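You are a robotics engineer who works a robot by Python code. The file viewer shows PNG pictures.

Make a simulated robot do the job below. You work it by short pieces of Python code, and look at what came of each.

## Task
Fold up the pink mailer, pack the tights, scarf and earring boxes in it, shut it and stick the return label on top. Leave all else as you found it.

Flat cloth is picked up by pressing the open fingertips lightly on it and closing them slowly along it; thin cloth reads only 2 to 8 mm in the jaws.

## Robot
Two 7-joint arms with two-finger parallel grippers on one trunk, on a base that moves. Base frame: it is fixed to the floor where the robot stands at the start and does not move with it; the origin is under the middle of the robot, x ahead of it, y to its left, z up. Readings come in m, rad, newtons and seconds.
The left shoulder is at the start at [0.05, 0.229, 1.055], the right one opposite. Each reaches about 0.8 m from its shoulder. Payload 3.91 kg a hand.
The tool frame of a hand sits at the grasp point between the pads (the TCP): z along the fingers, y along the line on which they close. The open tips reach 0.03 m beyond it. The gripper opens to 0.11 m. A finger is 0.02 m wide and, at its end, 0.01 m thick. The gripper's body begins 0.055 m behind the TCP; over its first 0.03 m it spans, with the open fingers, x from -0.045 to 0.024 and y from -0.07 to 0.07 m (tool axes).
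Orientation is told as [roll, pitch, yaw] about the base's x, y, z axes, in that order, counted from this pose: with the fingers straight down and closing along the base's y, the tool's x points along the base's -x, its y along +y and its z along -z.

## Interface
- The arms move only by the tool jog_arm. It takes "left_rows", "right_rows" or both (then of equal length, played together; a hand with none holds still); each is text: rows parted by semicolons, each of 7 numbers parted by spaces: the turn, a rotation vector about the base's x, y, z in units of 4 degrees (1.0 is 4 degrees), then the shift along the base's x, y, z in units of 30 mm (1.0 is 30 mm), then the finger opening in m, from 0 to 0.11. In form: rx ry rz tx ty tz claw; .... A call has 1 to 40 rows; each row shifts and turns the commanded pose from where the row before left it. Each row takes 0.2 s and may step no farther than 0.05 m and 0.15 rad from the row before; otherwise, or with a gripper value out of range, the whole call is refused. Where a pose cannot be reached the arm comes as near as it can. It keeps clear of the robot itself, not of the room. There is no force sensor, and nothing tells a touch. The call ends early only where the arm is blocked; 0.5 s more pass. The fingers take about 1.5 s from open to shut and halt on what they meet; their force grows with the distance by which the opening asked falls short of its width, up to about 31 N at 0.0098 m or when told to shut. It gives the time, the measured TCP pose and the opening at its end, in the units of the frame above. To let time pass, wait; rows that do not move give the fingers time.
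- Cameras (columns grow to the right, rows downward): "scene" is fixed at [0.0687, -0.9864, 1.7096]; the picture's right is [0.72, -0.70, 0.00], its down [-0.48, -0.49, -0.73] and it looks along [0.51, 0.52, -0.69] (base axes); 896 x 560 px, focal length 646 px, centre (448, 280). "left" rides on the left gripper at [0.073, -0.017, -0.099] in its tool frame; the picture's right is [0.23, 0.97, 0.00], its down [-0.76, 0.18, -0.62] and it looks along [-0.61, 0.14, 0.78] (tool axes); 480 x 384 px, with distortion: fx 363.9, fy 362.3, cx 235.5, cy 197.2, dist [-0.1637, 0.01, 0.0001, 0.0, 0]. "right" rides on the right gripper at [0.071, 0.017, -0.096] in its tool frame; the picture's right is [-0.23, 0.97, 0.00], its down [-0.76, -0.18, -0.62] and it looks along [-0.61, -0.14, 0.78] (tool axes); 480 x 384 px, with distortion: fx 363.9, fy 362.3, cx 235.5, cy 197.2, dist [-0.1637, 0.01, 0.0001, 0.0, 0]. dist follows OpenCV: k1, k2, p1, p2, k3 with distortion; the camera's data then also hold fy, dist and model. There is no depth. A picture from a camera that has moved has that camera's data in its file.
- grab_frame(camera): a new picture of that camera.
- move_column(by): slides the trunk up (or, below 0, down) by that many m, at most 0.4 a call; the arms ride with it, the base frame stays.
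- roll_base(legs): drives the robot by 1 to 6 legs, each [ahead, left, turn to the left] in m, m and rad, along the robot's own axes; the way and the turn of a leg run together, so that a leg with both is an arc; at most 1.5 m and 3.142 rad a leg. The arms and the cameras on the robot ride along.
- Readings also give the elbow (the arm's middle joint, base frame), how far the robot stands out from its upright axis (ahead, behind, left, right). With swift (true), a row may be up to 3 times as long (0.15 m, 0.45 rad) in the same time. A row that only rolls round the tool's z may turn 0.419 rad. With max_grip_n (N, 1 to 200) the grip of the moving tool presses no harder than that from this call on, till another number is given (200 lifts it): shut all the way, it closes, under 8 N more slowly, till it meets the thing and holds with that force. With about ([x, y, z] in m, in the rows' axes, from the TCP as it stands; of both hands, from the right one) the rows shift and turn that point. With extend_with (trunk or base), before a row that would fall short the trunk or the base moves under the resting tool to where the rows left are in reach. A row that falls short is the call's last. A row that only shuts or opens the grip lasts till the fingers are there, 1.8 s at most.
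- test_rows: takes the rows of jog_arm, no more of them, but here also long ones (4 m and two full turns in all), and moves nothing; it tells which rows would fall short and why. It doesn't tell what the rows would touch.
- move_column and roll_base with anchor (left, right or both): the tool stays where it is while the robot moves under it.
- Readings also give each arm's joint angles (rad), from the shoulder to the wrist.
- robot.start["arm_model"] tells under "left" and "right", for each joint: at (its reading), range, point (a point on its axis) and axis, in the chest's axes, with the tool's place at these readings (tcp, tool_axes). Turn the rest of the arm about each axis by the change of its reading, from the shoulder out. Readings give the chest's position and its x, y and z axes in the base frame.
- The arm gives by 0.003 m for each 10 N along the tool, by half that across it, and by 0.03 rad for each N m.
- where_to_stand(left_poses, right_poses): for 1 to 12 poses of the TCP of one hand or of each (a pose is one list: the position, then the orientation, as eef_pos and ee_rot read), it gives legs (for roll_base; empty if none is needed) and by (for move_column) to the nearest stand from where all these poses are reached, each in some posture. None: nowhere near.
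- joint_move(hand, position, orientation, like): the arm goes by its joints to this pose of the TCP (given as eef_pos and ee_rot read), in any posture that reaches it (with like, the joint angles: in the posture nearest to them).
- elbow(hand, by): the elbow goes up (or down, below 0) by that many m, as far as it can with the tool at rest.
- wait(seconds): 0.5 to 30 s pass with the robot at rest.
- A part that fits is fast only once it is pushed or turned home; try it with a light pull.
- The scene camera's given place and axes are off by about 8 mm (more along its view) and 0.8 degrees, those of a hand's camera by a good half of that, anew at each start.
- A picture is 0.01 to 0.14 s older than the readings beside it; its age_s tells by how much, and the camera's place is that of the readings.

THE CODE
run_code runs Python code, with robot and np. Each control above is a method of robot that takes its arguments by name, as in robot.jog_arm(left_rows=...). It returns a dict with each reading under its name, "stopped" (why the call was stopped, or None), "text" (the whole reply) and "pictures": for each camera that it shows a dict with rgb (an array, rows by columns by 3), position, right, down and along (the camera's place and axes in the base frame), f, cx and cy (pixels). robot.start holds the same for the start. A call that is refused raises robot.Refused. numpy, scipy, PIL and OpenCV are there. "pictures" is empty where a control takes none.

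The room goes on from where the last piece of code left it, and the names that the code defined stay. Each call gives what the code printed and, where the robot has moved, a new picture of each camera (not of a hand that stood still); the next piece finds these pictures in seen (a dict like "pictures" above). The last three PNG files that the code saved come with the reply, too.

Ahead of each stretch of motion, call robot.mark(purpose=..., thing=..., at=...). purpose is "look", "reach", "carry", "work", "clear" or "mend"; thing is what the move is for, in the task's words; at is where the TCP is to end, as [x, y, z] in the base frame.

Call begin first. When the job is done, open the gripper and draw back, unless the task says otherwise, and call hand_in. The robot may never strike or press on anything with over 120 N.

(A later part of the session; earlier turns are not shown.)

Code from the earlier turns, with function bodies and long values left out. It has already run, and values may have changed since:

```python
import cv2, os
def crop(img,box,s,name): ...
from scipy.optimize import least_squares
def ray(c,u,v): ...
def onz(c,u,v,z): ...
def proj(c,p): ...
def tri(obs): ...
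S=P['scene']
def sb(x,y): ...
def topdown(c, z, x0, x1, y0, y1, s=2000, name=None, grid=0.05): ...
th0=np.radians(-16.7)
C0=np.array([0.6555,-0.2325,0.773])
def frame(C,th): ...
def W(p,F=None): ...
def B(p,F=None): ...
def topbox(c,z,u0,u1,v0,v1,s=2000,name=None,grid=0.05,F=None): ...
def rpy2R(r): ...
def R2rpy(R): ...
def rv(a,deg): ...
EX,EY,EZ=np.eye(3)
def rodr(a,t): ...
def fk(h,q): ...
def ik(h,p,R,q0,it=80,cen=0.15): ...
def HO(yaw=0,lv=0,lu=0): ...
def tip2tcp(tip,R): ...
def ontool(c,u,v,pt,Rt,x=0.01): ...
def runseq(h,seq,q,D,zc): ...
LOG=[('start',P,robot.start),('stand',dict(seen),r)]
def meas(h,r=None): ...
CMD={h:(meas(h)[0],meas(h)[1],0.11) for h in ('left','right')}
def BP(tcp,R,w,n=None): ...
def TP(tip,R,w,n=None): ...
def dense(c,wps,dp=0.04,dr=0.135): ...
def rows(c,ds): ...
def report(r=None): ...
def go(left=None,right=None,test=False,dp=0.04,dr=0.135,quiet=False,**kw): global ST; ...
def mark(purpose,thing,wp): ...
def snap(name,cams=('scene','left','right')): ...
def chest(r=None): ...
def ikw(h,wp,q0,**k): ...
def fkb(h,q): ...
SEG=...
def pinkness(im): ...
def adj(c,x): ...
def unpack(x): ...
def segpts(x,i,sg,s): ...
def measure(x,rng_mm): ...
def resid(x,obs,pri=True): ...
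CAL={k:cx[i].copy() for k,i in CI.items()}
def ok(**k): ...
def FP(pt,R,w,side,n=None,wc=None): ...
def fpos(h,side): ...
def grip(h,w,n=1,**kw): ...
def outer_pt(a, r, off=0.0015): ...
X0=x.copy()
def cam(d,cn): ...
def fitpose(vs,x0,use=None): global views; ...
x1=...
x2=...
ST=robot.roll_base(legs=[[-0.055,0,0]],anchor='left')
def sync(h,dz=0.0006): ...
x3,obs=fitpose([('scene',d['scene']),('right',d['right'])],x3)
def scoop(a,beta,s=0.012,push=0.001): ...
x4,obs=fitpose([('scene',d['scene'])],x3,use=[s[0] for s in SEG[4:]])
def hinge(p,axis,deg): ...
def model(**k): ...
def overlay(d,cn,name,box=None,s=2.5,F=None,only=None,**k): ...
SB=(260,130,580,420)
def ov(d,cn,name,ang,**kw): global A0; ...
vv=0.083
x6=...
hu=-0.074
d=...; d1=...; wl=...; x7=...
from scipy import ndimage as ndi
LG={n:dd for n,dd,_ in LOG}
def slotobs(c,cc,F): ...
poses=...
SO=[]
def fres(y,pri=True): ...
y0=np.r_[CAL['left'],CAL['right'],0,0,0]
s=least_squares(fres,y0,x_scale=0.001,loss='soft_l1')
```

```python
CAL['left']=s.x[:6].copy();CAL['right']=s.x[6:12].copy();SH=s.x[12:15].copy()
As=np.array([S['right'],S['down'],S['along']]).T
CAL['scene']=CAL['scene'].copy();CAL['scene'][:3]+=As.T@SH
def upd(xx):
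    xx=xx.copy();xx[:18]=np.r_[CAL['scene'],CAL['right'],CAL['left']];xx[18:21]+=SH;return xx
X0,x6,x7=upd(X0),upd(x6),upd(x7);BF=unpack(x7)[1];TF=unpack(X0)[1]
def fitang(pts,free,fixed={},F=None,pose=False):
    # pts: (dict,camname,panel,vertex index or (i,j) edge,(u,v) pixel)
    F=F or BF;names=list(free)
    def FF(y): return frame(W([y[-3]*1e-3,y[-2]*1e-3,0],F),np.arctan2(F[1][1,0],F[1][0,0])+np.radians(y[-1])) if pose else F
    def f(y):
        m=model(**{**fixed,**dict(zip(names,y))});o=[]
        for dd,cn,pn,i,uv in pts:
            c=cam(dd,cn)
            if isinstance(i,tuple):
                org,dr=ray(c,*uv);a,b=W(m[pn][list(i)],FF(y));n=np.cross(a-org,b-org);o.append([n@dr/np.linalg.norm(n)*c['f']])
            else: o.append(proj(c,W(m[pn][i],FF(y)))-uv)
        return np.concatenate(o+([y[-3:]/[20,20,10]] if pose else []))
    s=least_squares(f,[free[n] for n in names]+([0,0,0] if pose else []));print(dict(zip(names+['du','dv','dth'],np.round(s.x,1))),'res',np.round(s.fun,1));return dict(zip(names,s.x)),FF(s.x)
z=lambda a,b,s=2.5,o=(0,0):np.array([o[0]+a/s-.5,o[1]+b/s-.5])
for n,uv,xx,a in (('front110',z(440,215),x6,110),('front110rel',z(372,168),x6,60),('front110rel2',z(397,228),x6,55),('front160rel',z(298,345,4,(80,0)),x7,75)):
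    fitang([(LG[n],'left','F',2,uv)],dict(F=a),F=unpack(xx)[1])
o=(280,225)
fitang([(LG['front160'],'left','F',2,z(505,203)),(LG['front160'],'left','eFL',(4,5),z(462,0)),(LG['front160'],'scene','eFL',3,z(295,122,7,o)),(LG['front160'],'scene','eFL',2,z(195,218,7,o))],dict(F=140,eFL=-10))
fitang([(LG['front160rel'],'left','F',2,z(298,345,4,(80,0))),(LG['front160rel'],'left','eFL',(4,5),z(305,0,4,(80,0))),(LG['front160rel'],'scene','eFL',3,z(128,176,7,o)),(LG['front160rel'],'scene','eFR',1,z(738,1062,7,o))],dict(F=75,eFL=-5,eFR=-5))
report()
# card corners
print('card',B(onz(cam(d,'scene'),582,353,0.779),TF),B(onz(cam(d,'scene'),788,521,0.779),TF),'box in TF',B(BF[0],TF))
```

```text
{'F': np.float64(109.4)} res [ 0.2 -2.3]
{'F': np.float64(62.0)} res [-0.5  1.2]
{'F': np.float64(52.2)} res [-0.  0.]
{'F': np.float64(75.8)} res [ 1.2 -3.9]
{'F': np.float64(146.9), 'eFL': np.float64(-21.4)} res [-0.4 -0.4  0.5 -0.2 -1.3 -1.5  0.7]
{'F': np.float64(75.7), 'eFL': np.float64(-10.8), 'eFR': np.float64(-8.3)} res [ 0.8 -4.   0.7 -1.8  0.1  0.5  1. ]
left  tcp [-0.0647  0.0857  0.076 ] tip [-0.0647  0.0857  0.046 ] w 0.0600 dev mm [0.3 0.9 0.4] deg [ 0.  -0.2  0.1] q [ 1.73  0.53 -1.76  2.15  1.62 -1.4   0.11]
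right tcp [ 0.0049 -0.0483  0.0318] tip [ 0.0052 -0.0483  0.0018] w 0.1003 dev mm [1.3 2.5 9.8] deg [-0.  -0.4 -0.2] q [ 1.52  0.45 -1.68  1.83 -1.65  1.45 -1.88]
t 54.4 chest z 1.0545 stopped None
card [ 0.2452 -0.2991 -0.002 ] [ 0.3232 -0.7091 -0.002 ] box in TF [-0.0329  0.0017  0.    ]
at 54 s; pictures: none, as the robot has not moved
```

```python
def handboxes(h,w):
    cy=0.017 if h=='right' else -0.017;o={}
    for s in (1,-1):
        o['tip%+d'%s]=np.sort([[-.01,s*w/2,0.005],[.01,s*(w/2+.008),0.03]],0)
        o['fin%+d'%s]=np.sort([[-.01,s*w/2,-.055],[.01,s*(w/2+.014),0.005]],0)
    o['body']=np.array([[-.045,-.07,-.125],[.026,.07,-.055]]);o['wrist']=np.array([[-.045,-.045,-.235],[.045,.045,-.125]])
    o['cam']=np.array([[.055,cy-.022,-.135],[.1,cy+.022,-.085]]);o['stalk']=np.array([[.02,cy-.015,-.16],[.08,cy+.015,-.11]])
    return o
def samp(p,ds=0.005):
    o=[];c=p.mean(0)
    for i in range(len(p)):
        a,b=p[i],p[(i+1)%len(p)];n=int(np.linalg.norm(b-a)/ds)+2;e=np.linspace(a,b,n)
        for f in (1,.85,.65,.45,.2): o.append(c+(e-c)*f)
    return np.vstack(o)
def boxpts(lo,hi,ds=0.01):
    g=np.meshgrid(*[np.linspace(a,b,max(2,int((b-a)/ds)+1)) for a,b in zip(lo,hi)]);return np.stack(g,-1).reshape(-1,3)
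cs=cam(d,'scene');c0=B(onz(cs,582,353,0.779),TF);c1=B(onz(cs,788,521,0.779),TF)
o_,d_=ray(cs,665,209);t_=(c1-c0)/np.linalg.norm(c1-c0);o_=B(o_,TF);d_=d_@TF[1];c2=o_+d_*((c0-o_)@t_)/(d_@t_);print('card',c0,c1,c2)
OBS={'card':W(samp(np.array([c0,c1,c1+c2-c0,c2]),0.01),TF),'cloth':W(boxpts([-0.02,-0.75,0.0],[0.2,-0.44,0.02],0.02),TF),
     'disp':W(boxpts([-0.04,0.31,0],[0.09,0.42,0.085]),TF),'label':W(boxpts([-0.075,0.325,0.07],[0.06,0.405,0.09]),TF),'shirt':W(boxpts([0.19,0.30,0],[0.5,0.6,0.045],0.02),TF)}
def clear(h,wps,ang=None,F=None,thr=0.02,skipf=(),tag=''):
    ds=dense(CMD[h],wps) if not isinstance(wps,dict) else wps['ds'];out={}
    for i,(p,R,w) in enumerate(ds):
        pts=dict(OBS)
        if ang is not None:
            a=ang(i) if callable(ang) else ang
            pts.update({n:W(samp(q),F) for n,q in model(**a).items() if not n.startswith('slot')})
        for bn,bx in handboxes(h,w).items():
            cor=p+np.array([[bx[a,0],bx[b,1],bx[c,2]] for a in (0,1) for b in (0,1) for c in (0,1)])@R.T;cb=B(cor,TF)
            on=cb[:,0]>-0.17
            if on.any():
                zz=cb[on,2].min()+0.001
                if zz<thr and zz<out.get((bn,'table'),(9,))[0]: out[(bn,'table')]=(round(zz,3),i)
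            for n,q in pts.items():
                if bn[:3] in('tip','fin') and n in skipf: continue
                l=(q-p)@R;e=np.maximum(bx[0]-l,l-bx[1]);dist=np.where((e<0).all(1),e.max(1),np.linalg.norm(np.maximum(e,0),axis=1)).min()
                if dist<thr and dist<out.get((bn,n),(9,))[0]: out[(bn,n)]=(round(dist,3),i)
    print(tag,h,len(ds),'rows;',', '.join('%s-%s %.3f@%d'%(*k,*v) for k,v in sorted(out.items(),key=lambda kv:kv[1])))
def iktrace(h,wps,step=3):
    q=np.array(ST[h+'_joint angles']);ds=dense(CMD[h],wps)
    for i,wp in enumerate(ds):
        q,e,mg,_=ikw(h,wp,q,it=20,cen=0.05)
        if i%step==0 or i==len(ds)-1 or e>0.002: print(i,'err %.3f marg %.2f'%(e,mg),np.round(q,2),'elbow',np.round(fkb(h,q)[2][3],2))
BN=frame(W([-0.06,0,0],TF),np.arctan2(TF[1][1,0],TF[1][0,0]))
def inF(F,f,*a,**k):
    global BF
    old=BF;BF=F
    try: return f(*a,**k)
    finally: BF=old
Rsp=HO(-180,-81);print(Rsp)
wr=[TP([0.02,-0.075,0.04],HO(-12,-4),0.11,2),TP([0.085,-0.16,0.09],HO(-90,-45),0.11),inF(BN,TP,[0.16,-0.20,0.085],HO(-160,-75),0.11),inF(BN,FP,[0.19,-0.19,0.018],Rsp,0.11,1)]
ANG=dict(F=72,eFL=-10,eFR=-9)
clear('right',wr,ANG);iktrace('right',wr);ok(right=wr)
```

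```text
card [ 0.2452 -0.2991 -0.002 ] [ 0.3232 -0.7091 -0.002 ] [ 0.3922 -0.2711  0.262 ]
[[ 1.      0.      0.    ]
 [ 0.     -0.1564  0.9877]
 [ 0.     -0.9877 -0.1564]]
 right 29 rows; tip-1-floor 0.007@0, tip-1-sR 0.007@0, tip-1-table 0.008@0, tip+1-floor 0.009@0, fin+1-table 0.009@28, tip+1-table 0.010@0, body-table 0.017@28
0 err 0.000 marg 0.57 [ 1.54  0.49 -1.68  1.83 -1.62  1.44 -1.84] elbow [-0.1  -0.34  0.26]
3 err 0.000 marg 0.59 [ 1.59  0.6  -1.64  1.8  -1.48  1.42 -1.71] elbow [-0.11 -0.37  0.28]
6 err 0.000 marg 0.62 [ 1.56  0.7  -1.58  1.69 -1.31  1.38 -1.6 ] elbow [-0.13 -0.4   0.27]
9 err 0.000 marg 0.66 [ 1.51  0.79 -1.52  1.61 -1.16  1.34 -1.47] elbow [-0.15 -0.42  0.26]
12 err 0.000 marg 0.72 [ 1.45  0.87 -1.47  1.54 -1.03  1.28 -1.31] elbow [-0.17 -0.43  0.25]
15 err 0.000 marg 0.75 [ 1.39  0.92 -1.42  1.46 -0.89  1.25 -1.14] elbow [-0.19 -0.44  0.24]
18 err 0.000 marg 0.69 [ 1.33  0.91 -1.4   1.32 -0.73  1.32 -0.98] elbow [-0.18 -0.44  0.23]
21 err 0.000 marg 0.66 [ 1.27  0.9  -1.39  1.2  -0.58  1.35 -0.78] elbow [-0.19 -0.44  0.22]
24 err 0.000 marg 0.67 [ 1.21  0.91 -1.37  1.13 -0.44  1.34 -0.56] elbow [-0.19 -0.44  0.2 ]
27 err 0.000 marg 0.62 [ 1.17  0.8  -1.37  0.95 -0.33  1.38 -0.31] elbow [-0.17 -0.42  0.19]
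28 err 0.000 marg 0.59 [ 1.17  0.74 -1.37  0.87 -0.3   1.41 -0.23] elbow [-0.16 -0.4   0.18]
29 rows: every row is in reach
at 54 s; pictures: scene
```

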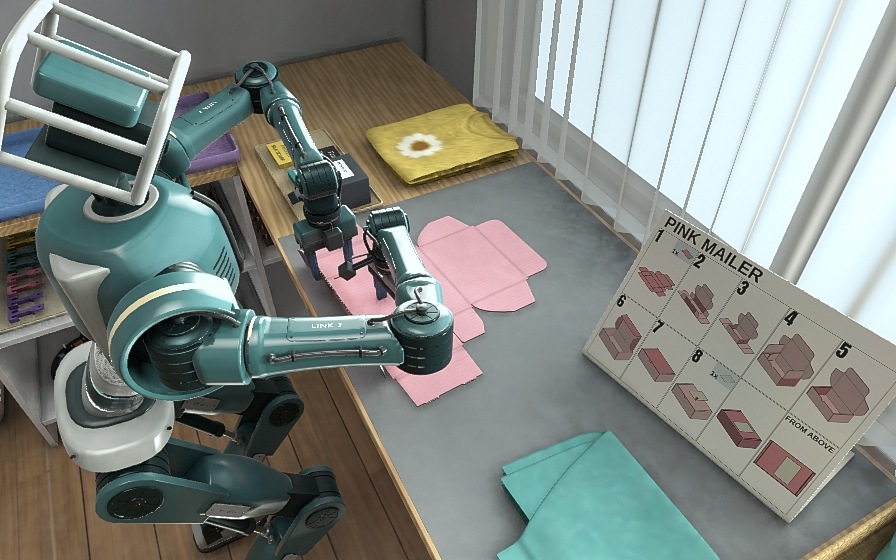

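```python
wl=[TP([-0.078,0.083,0.04],HO(-90),0.06,3),TP([-0.085,0.08,0.03],HO(-90),0.06,12),TP([-0.091,-0.03,0.025],HO(-90),0.06,8)]
if ok(left=wl,right=wr):
    mark('reach','pink mailer lid wing',wr[-1])
    go(left=wl,right=wr);print(fpos('right',1),ST['right_elbow'])
    d=snap('prelift')
    ov(d,'left','a.png',dict(F=72,eFL=-10,eFR=-9));ov(d,'scene','b.png',dict(F=72,eFL=-10,eFR=-9),box=SB,s=4)
```

```text
29 rows: every row is in reach
left  tcp [-0.0913 -0.0307  0.0548] tip [-0.0912 -0.0307  0.0248] w 0.0602 dev mm [-0.3 -0.7 -0.2] deg [ 0.1 -0.1 -0.1] q [ 1.67  0.12 -1.75  1.92  1.61 -1.38  0.28]
right tcp [ 0.1446 -0.2228  0.0741] tip [ 0.147  -0.1932  0.0695] w 0.1101 dev mm [-0.7  2.3 -2.9] deg [-0.  -0.2  0.1] q [ 1.19  0.75 -1.42  0.89 -0.26  1.4  -0.25]
t 61.4 chest z 1.0539 stopped None
[ 0.1465 -0.2018  0.0151] [0.3746, -0.5876, 0.9678]
at 61 s; pictures: scene, right, left, a.png, b.png
```

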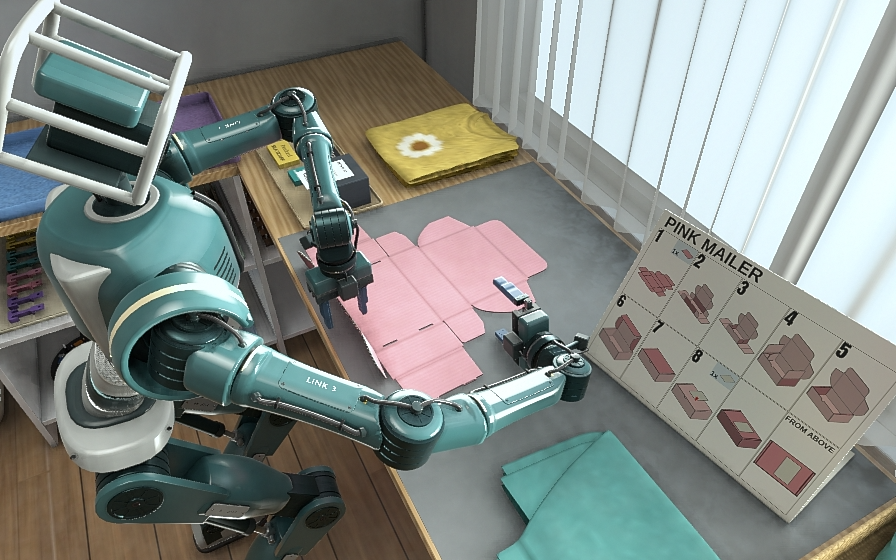

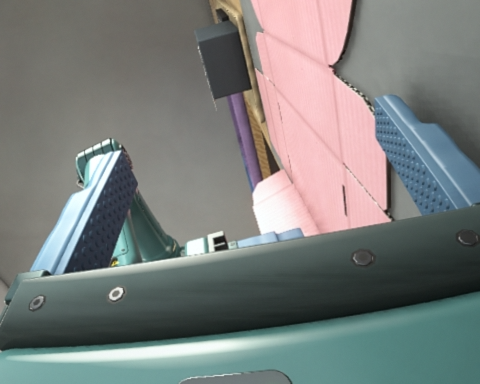

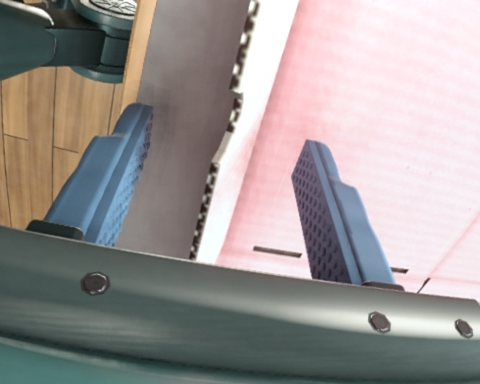

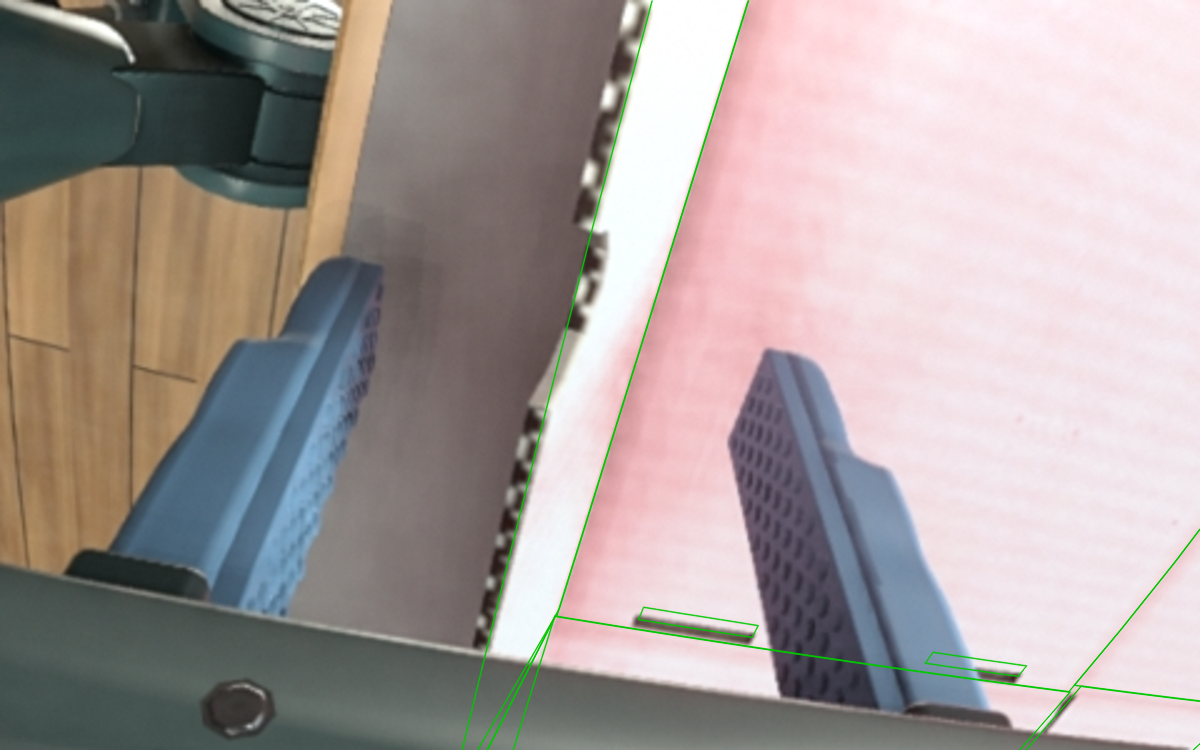

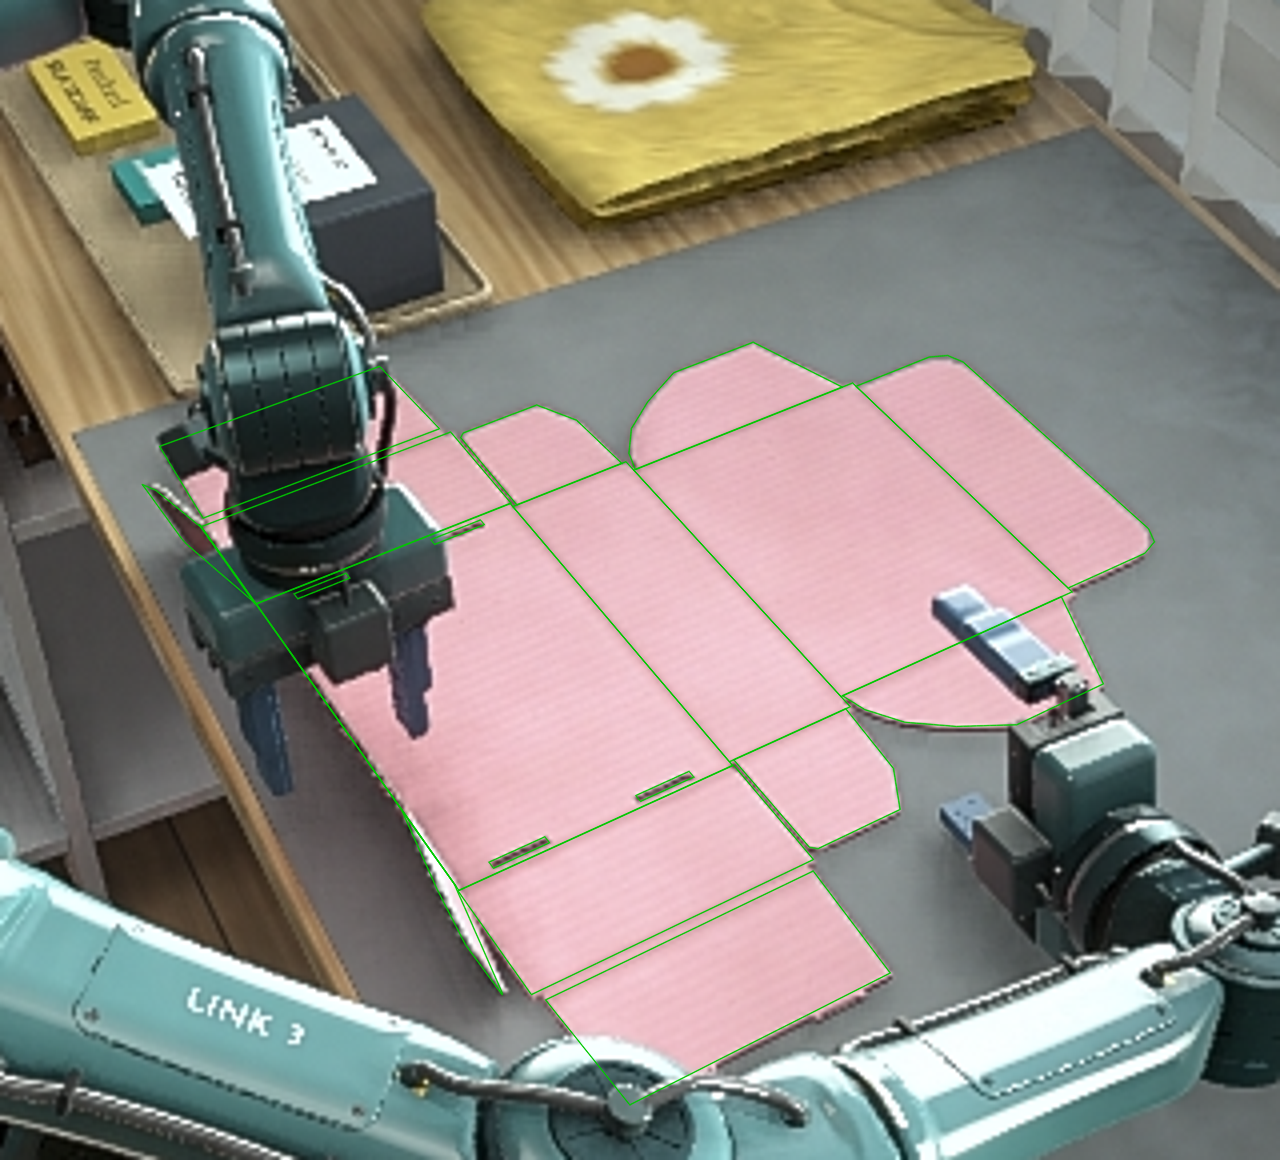

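```python
mark('reach','pink mailer front wall',CMD['left'])
grip('left',0.0,max_grip_n=200)
wl=[TP([-0.094,-0.03,0.04],HO(-91,1),0.0,2),inF(BN,TP,[-0.075,-0.03,0.085],HO(-90,3),0.0,4)]
mark('carry','pink mailer',wl[-1])
go(left=wl)
d=snap('lifted')
BF=BN;report()
def tiltF(pitch,roll,h): # frame with the front hinge raised by h at v=-0.03
    R=rv(EX,-roll)@rv(EY,pitch);p=np.array([-0.075,-0.03,0]);return (W(p+[0,0,h]-R@p),BF[1]@R)
Ft=tiltF(7.2,3,0.06)
ov(d,'right','a.png',dict(F=83,eFL=-10,eFR=-9),F=Ft);ov(d,'scene','b.png',dict(F=83,eFL=-10,eFR=-9),box=SB,s=4,F=Ft)
```

```text
left  tcp [-0.0902 -0.0294  0.0561] tip [-0.0901 -0.0294  0.0261] w 0.0024 dev mm [0.8 0.6 1.1] deg [-0.1 -0.2 -0.2] q [ 1.68  0.12 -1.75  1.92  1.61 -1.38  0.28]
right tcp [ 0.1446 -0.2229  0.074 ] tip [ 0.147  -0.1933  0.0694] w 0.1101 dev mm [-0.6  2.2 -3. ] deg [-0.  -0.2  0.1] q [ 1.19  0.75 -1.42  0.89 -0.26  1.4  -0.25]
t 62.6 chest z 1.0539 stopped None
left  tcp [-0.1048 -0.0208  0.1144] tip [-0.105  -0.0223  0.0845] w 0.0024 dev mm [-0.6  1.1 -0.5] deg [ 0.1  0.2 -0.1] q [ 1.75  0.19 -1.62  2.01  1.72 -1.44  0.23]
right tcp [ 0.1446 -0.2228  0.074 ] tip [ 0.147  -0.1932  0.0694] w 0.1101 dev mm [-0.7  2.3 -3. ] deg [-0.  -0.2  0.1] q [ 1.19  0.75 -1.42  0.89 -0.26  1.4  -0.25]
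t 64.2 chest z 1.0539 stopped None
left  tcp [-0.0756 -0.0274  0.1144] tip [-0.0757 -0.0289  0.0845] w 0.0024 dev mm [-0.6  1.  -0.5] deg [ 0.1  0.2 -0.1] q [ 1.75  0.19 -1.62  2.01  1.72 -1.44  0.23]
right tcp [ 0.1892 -0.2088  0.074 ] tip [ 0.1891 -0.1791  0.0694] w 0.1101 dev mm [-0.8  2.3 -3. ] deg [ 0.  -0.2  0.1] q [ 1.19  0.75 -1.42  0.89 -0.26  1.4  -0.25]
t 64.2 chest z 1.0539 stopped None
at 64 s; pictures: scene, left, a.png, b.png
```

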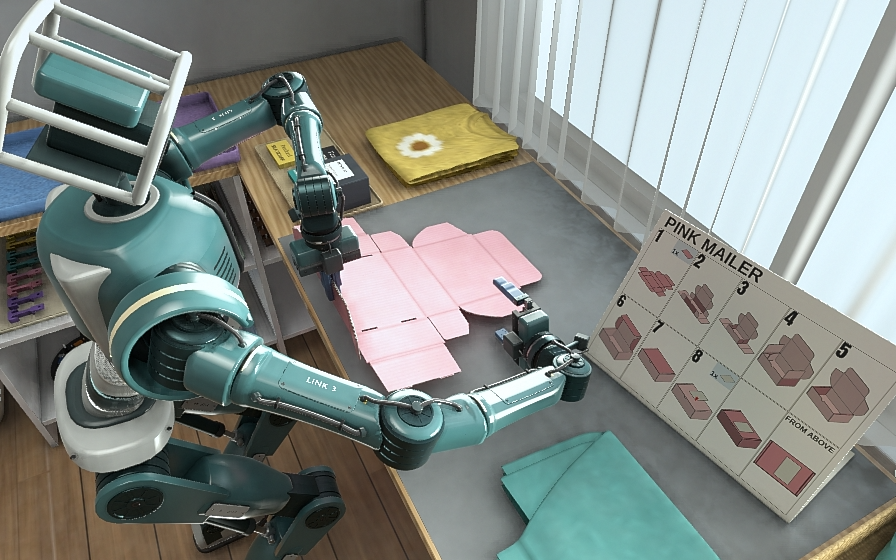

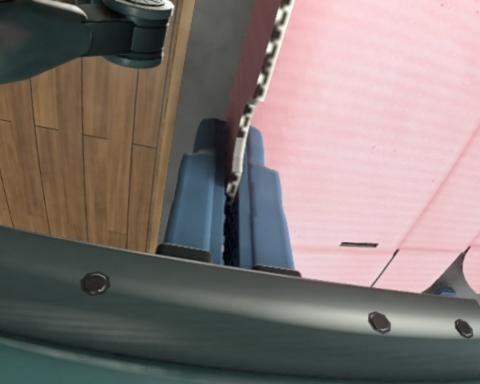

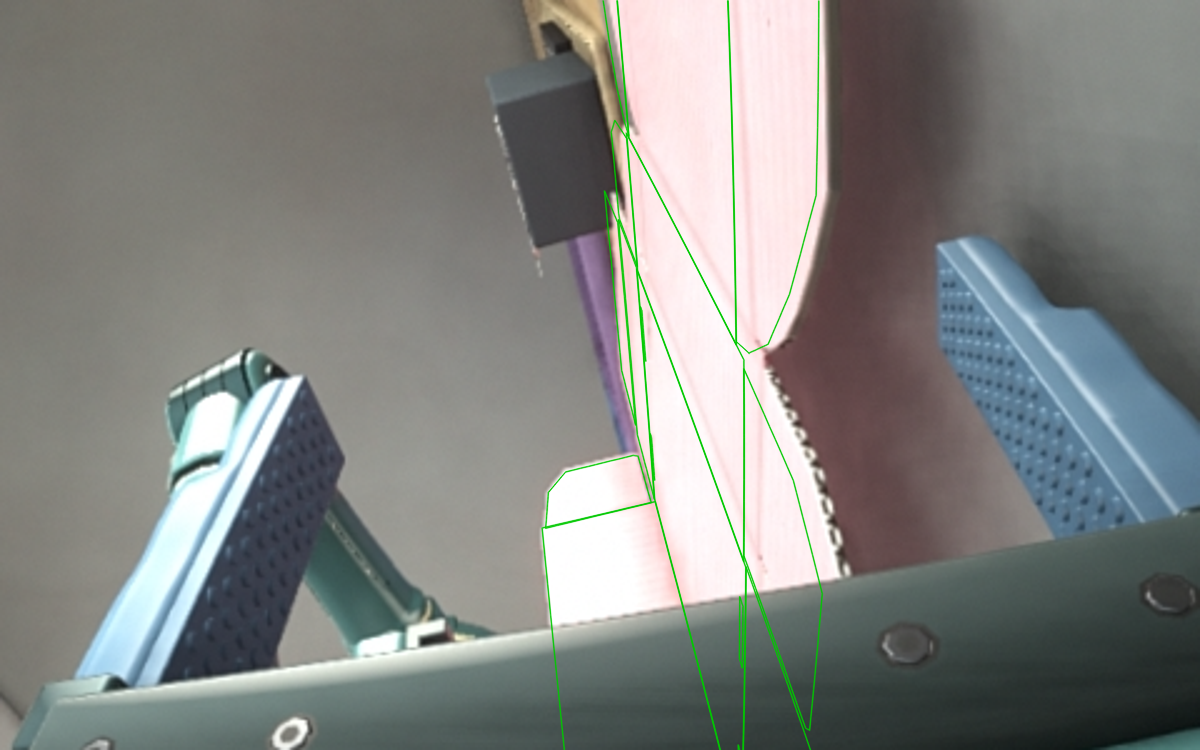

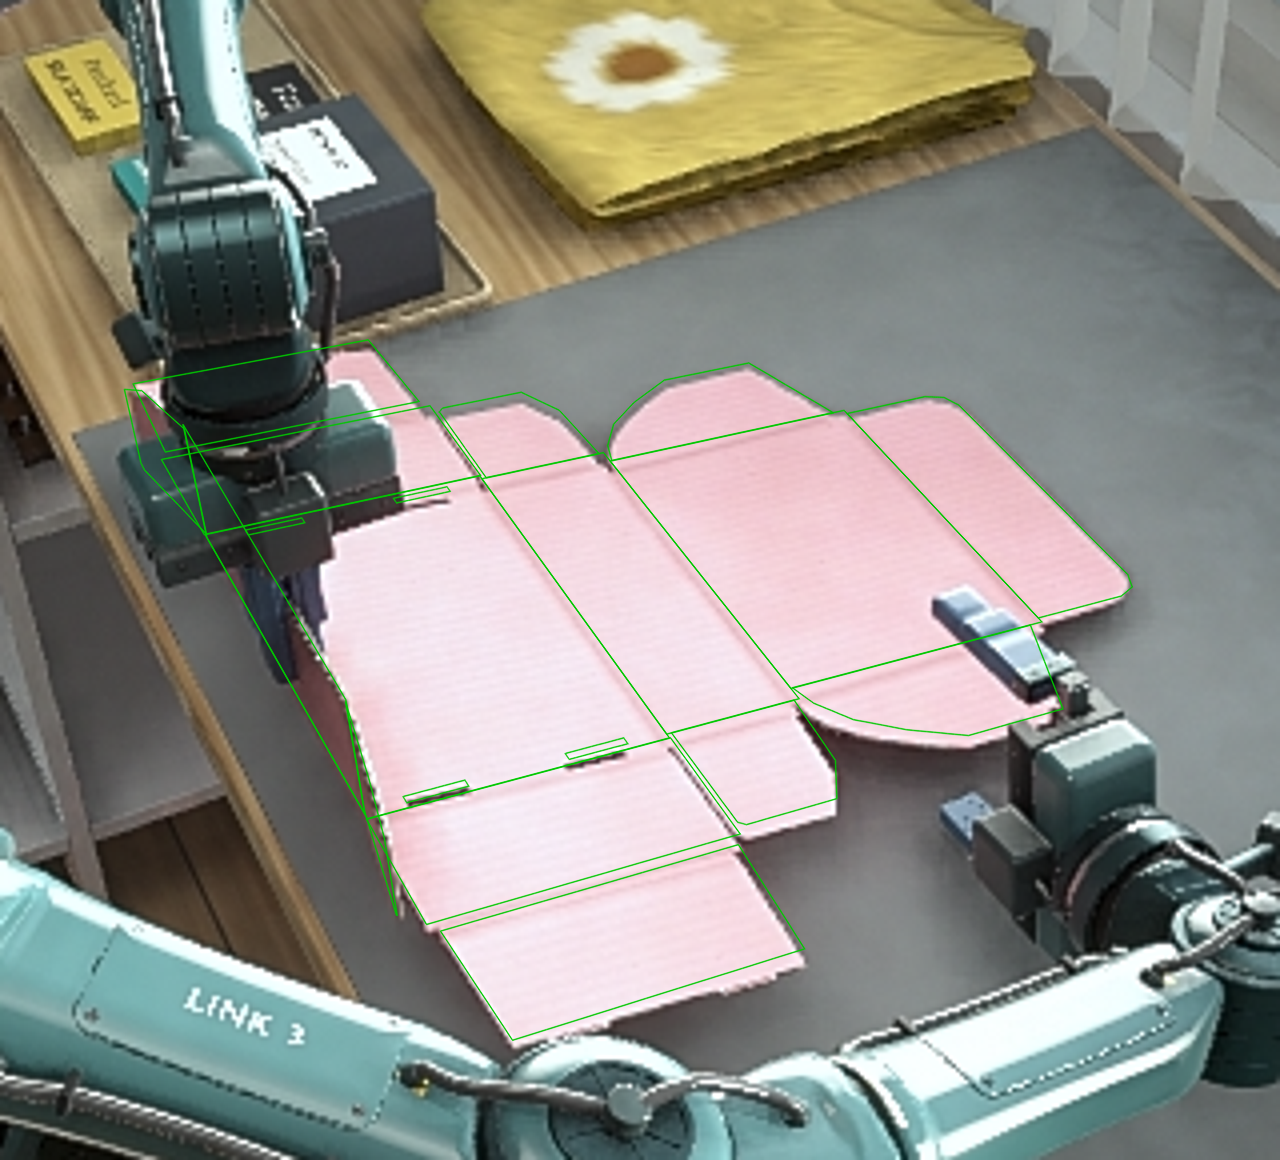

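```python
wr=[FP([0.19,-0.15,0.018],HO(-180,-82),0.11,1,1),FP([0.19,-0.10,0.019],HO(-180,-84),0.11,1,2)]
wl=[CMD['left']+(3,),TP([-0.075,-0.03,0.026],HO(-90),0.0,3)]
mark('reach','pink mailer lid wing',wr[-1])
go(left=wl,right=wr,quiet=True)
Rh=HO(-90,0,5)
wl=[TP([-0.075,-0.03,0.026],HO(-90),0.11,3),TP([-0.068,-0.03,0.022],HO(-90,0,3),0.11,3),FP([-0.006,-0.03,0.012],Rh,0.11,1,2),FP([-0.006,-0.03,-0.011],Rh,0.11,1,3)]
mark('work','pink mailer floor panel',wl[-1])
go(left=wl);print(fpos('left',1),fpos('left',-1),fpos('right',1))
d=snap('propped')
def xfor(F):
    xx=x7.copy();xx[18:20]=(F[0]-C0)[:2];xx[21]=np.arctan2(F[1][1,0],F[1][0,0])-th0;return xx
x8,obs=fitpose([('scene',d['scene'])],xfor(BF),use=['innF','innEnd','innB'])
BF=unpack(x8)[1]
ANG=dict(F=71,eFL=-10,eFR=-9,Bk=9)
ov(d,'right','a.png',ANG);ov(d,'scene','b.png',ANG,box=SB,s=4);ov(d,'left','c.png',ANG)
```

```text
left  tcp [-0.0636 -0.0313  0.025 ] tip [-0.0598 -0.0314 -0.0047] w 0.1094 dev mm [-0.2 -1.3 10.9] deg [-0.2 -2.3 -0.1] q [ 1.64  0.1  -1.84  1.99  1.4  -1.34  0.33]
right tcp [ 0.1894 -0.1236  0.0751] tip [ 0.1895 -0.0938  0.0719] w 0.1101 dev mm [-0.6  0.5 -1.7] deg [-0.2 -0.3 -0. ] q [ 1.16  0.66 -1.43  1.   -0.23  1.2  -0.24]
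t 69.7 chest z 1.0595 stopped None
[-0.0055 -0.0315  0.0023] [-0.114  -0.0313 -0.0117] [ 0.1897 -0.0997  0.0172]
shift [0.     0.0513 0.    ] turn 0.453957920442367 rms 0.8525940744262135 8
at 70 s; pictures: scene, right, left, a.png, b.png, c.png
```

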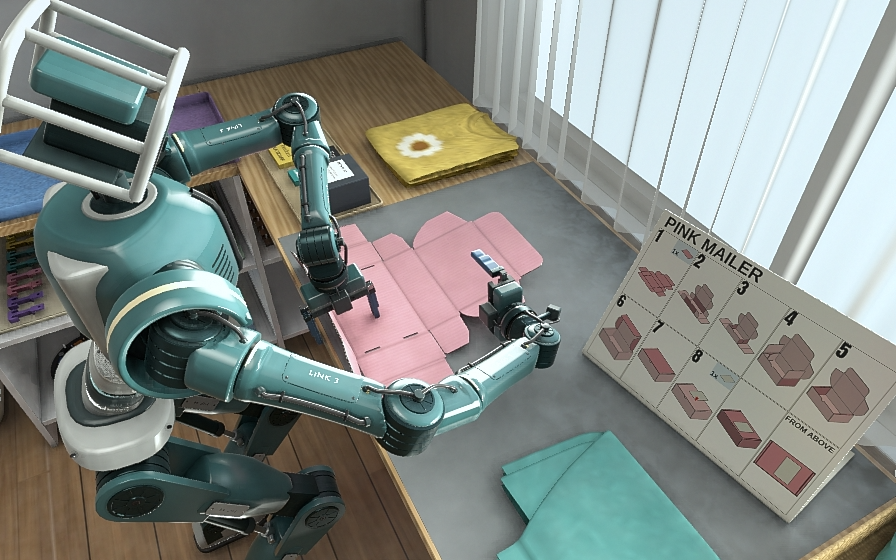

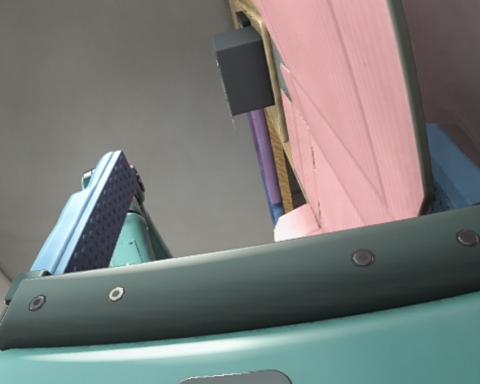

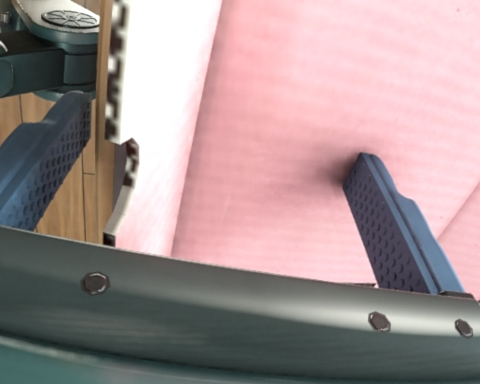

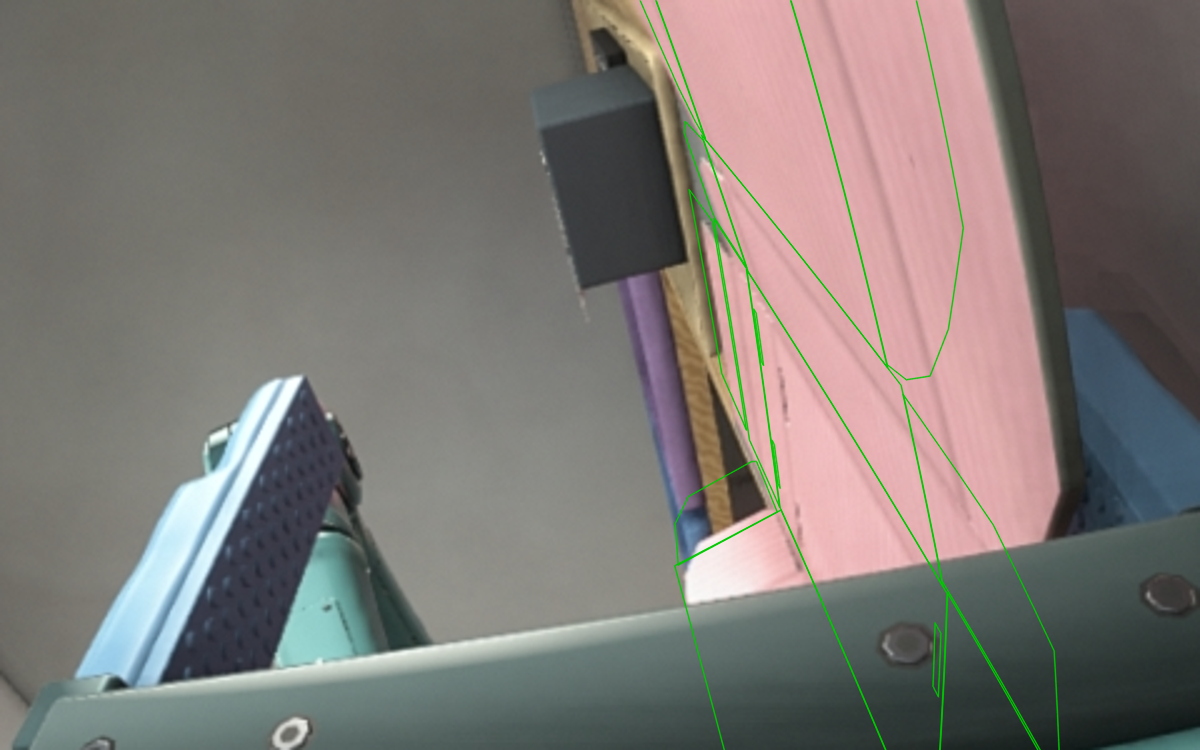

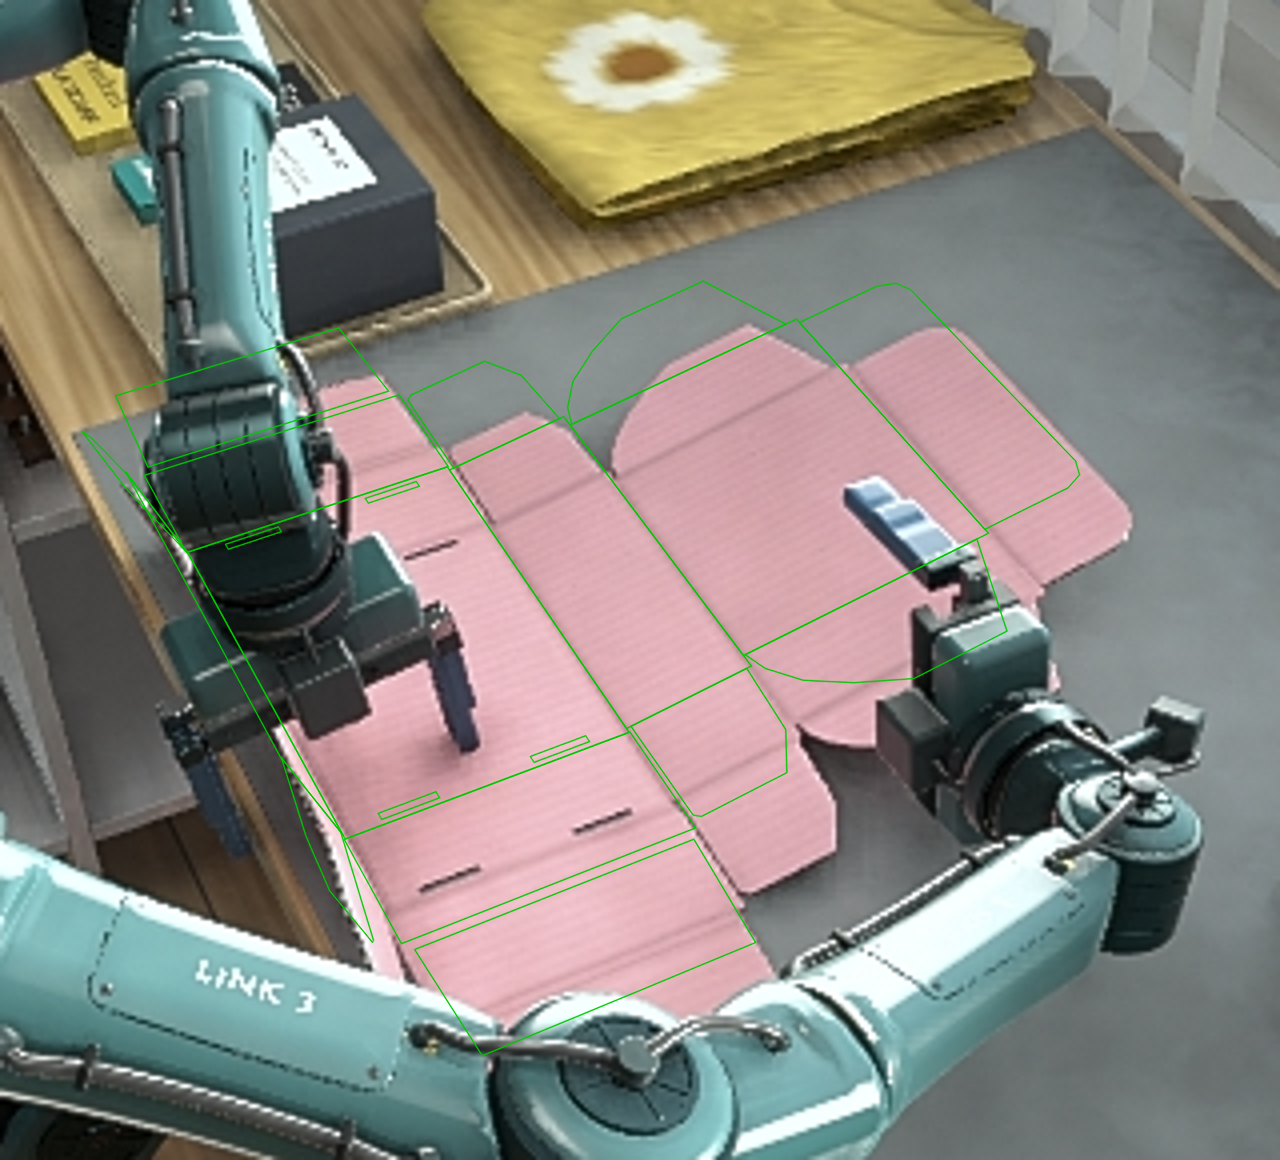

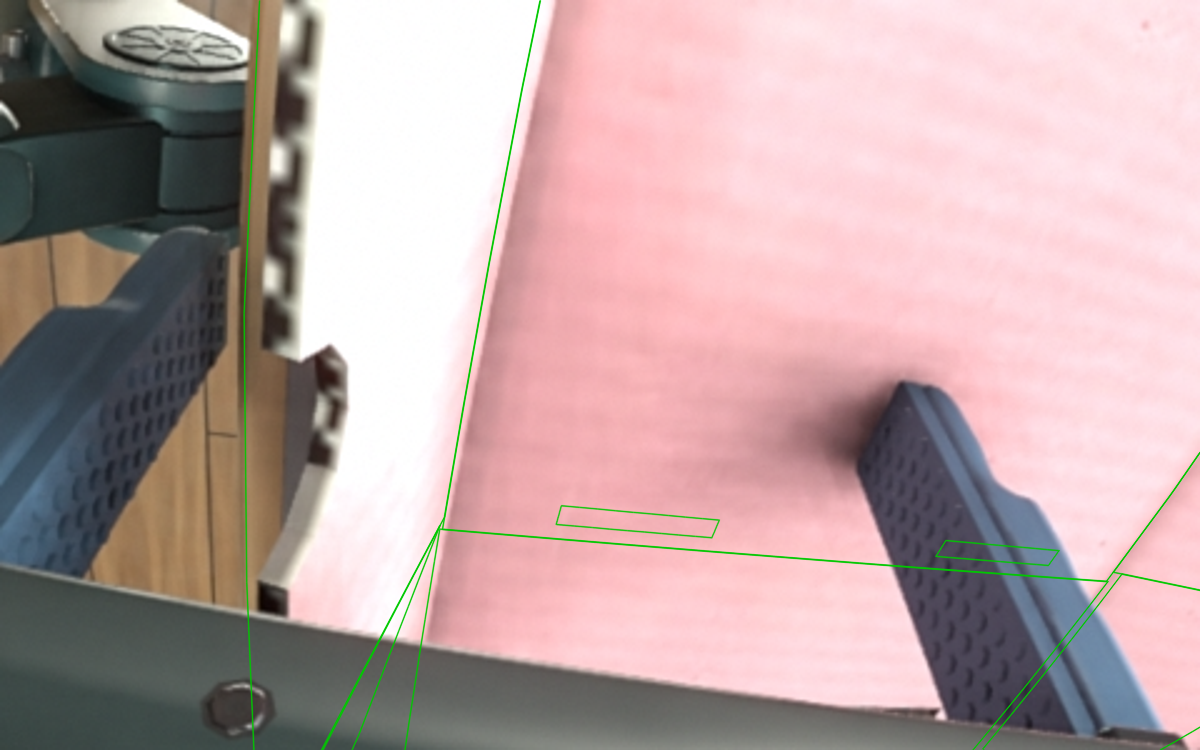

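```python
_model=model
def model(**k):
    o=_model(**k)
    for n in [n for n in o if n.startswith('slot')]:
        p=o[n];o[n]=np.vstack([p,(p[0]+p[1])/2,(p[2]+p[3])/2,p.mean(0)])+[0,0,0.001]   # 4: inner end, 5: outer end, 6: centre
    return o
_ov=overlay
def sp(a,b,s=4,o=SB[:2]): return z(a,b,s,o)
BF=BN
an,BF=fitang([(d,'scene','slotR1',6,sp(602.5,822)),(d,'scene','slotR-1',6,sp(450,880.5)),(d,'scene','slotL1',6,sp(430.5,549.5)),
 (d,'scene','wL',5,sp(749,324)),(d,'scene','eBR',3,sp(836,851)),(d,'scene','eBL',4,sp(528,412)),(d,'scene','iL',2,sp(380,376)),(d,'scene','lid',3,sp(1040,590))],dict(Bk=9),pose=True)
report();print(fpos('right',1),fpos('left',1))
def lidpose(th,r,w,v,psi=0,phi=None,dr=0):
    t=np.radians(th);a=np.array([np.cos(t),0,np.sin(t)]);n=np.array([-np.sin(t),0,np.cos(t)])
    R=rv(EY,-(th if phi is None else phi))@HO(-180,-(90-psi))
    return FP(np.array([0.075,v,0.001])+(r+dr)*a-0.0013*n,R,w,1,1)
sw=[(13,.118,.11,-.10,5,6),(19,.12,.11,-.10,3,13),(26,.124,.11,-.10,1,21),(33,.128,.11,-.10,0,29),(40,.133,.10,-.101,0,36),(47,.138,.088,-.102,0,44),(54,.143,.076,-.103,0,51),
    (61,.148,.064,-.104,0,59),(68,.153,.052,-.105,0,66),(75,.157,.04,-.106,0,73.5),(82,.16,.028,-.106,0,81),(89,.16,.018,-.106,0,88.5),(96,.16,.010,-.106,0,96),(100,.16,.010,-.106,0,100)]
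wr=[lidpose(*a) for a in sw]
clear('right',{'ds':[w[:3] for w in wr]},lambda i:dict(F=71,eFL=-10,eFR=-9,Bk=sw[i][0]),skipf=('lid','wR'))
clear('left',{'ds':[CMD['left']]},dict(F=71,Bk=105),skipf=('floor',))
iktrace('right',wr);ok(right=wr)
```

```text
{'Bk': np.float64(11.0), 'du': np.float64(-1.7), 'dv': np.float64(-1.6), 'dth': np.float64(0.3)} res [-0.3 -0.4 -0.9 -0.2 -1.  -0.1 -1.8 -0.3 -0.3 -1.3  7.1  3.4 -2.5  0.5 -0.2 -0.7 -0.1 -0.1  0. ]
left  tcp [-0.062  -0.0294  0.025 ] tip [-0.0582 -0.0295 -0.0047] w 0.1094 dev mm [-0.2 -1.3 10.9] deg [-0.2 -2.3 -0.1] q [ 1.64  0.1  -1.84  1.99  1.4  -1.34  0.33]
right tcp [ 0.1906 -0.1229  0.0751] tip [ 0.1908 -0.0931  0.0719] w 0.1101 dev mm [-0.6  0.5 -1.7] deg [-0.2 -0.3 -0. ] q [ 1.16  0.66 -1.43  1.   -0.23  1.2  -0.24]
t 69.7 chest z 1.0595 stopped None
[ 0.191  -0.099   0.0172] [-0.0039 -0.0299  0.0023]
 right 14 rows; fin+1-table 0.015@0, body-table 0.015@0, tip+1-table 0.018@0, body-wR 0.018@3, body-eBR 0.019@0
 left 1 rows; tip+1-table -0.010@0, body-F -0.001@0, fin+1-table 0.015@0
0 err 0.000 marg 0.82 [ 1.14  0.69 -1.38  1.06 -0.24  1.18 -0.33] elbow [-0.09 -0.4   0.18]
3 err 0.000 marg 0.84 [ 1.07  0.76 -1.27  1.18 -0.25  1.17 -0.56] elbow [-0.11 -0.42  0.17]
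6 err 0.000 marg 0.88 [ 1.02  0.82 -1.19  1.31 -0.29  1.13 -0.76] elbow [-0.13 -0.43  0.17]
9 err 0.000 marg 0.92 [ 0.98  0.87 -1.11  1.42 -0.33  1.09 -0.97] elbow [-0.14 -0.44  0.17]
12 err 0.000 marg 0.95 [ 0.92  0.93 -1.03  1.54 -0.36  1.05 -1.18] elbow [-0.16 -0.46  0.17]
15 err 0.000 marg 0.78 [ 0.79  1.02 -0.91  1.73 -0.39  0.99 -1.52] elbow [-0.19 -0.47  0.16]
17 err 0.000 marg 0.68 [ 0.68  1.07 -0.83  1.83 -0.4   0.96 -1.73] elbow [-0.21 -0.48  0.16]
18 rows: every row is in reach
at 70 s; pictures: scene
```

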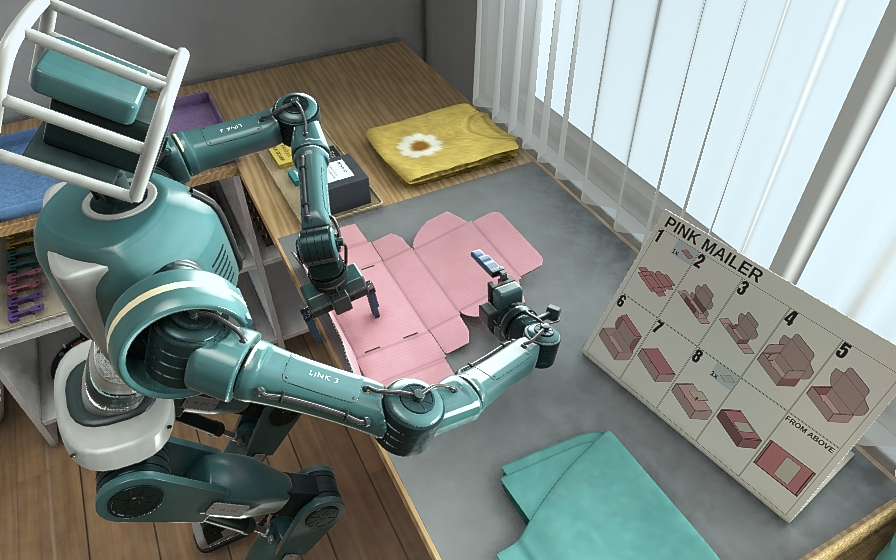

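```python
BF=BN
an,BF=fitang([(d,'scene','slotR1',6,sp(602.5,822)),(d,'scene','slotR-1',6,sp(450,880.5)),(d,'scene','slotL1',6,sp(430.5,549.5)),
 (d,'scene','wL',5,sp(749,324)),(d,'scene','eBR',3,sp(836,851)),(d,'scene','eBL',3,sp(528,412)),(d,'scene','iL',2,sp(380,376)),(d,'scene','lid',3,sp(1040,590))],dict(Bk=9),pose=True)
wr=[lidpose(*a) for a in sw]
mark('work','pink mailer back wall',wr[-1])
go(right=wr,dr=0.148);print(fpos('right',1))
d=snap('back100')
ANG=dict(F=71,eFL=-10,eFR=-9,Bk=100)
ov(d,'right','a.png',ANG);ov(d,'scene','b.png',ANG,box=SB,s=4)
```

```text
{'Bk': np.float64(11.4), 'du': np.float64(-0.4), 'dv': np.float64(-2.6), 'dth': np.float64(-0.4)} res [ 0.1  0.1 -0.7  0.   0.4 -0.1  0.2 -0.2 -0.  -0.4 -0.4 -0.1 -0.4  0.4  0.9  0.2 -0.  -0.1 -0. ]
left  tcp [-0.0628 -0.0292  0.0248] tip [-0.0588 -0.0293 -0.0049] w 0.1094 dev mm [ 0.  -1.3 10.7] deg [-0.2 -2.6 -0.2] q [ 1.64  0.1  -1.84  1.99  1.4  -1.34  0.33]
right tcp [ 0.0427 -0.1335  0.1566] tip [ 0.0427 -0.1035  0.1567] w 0.0103 dev mm [-0.9  2.5 -1.3] deg [ 0.1 -0.4 -0.1] q [ 0.76  1.12 -0.95  1.85 -0.32  0.92 -1.79]
t 73.7 chest z 1.0557 stopped None
[ 0.0478 -0.1035  0.1576]
at 74 s; pictures: scene, right, a.png, b.png
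```

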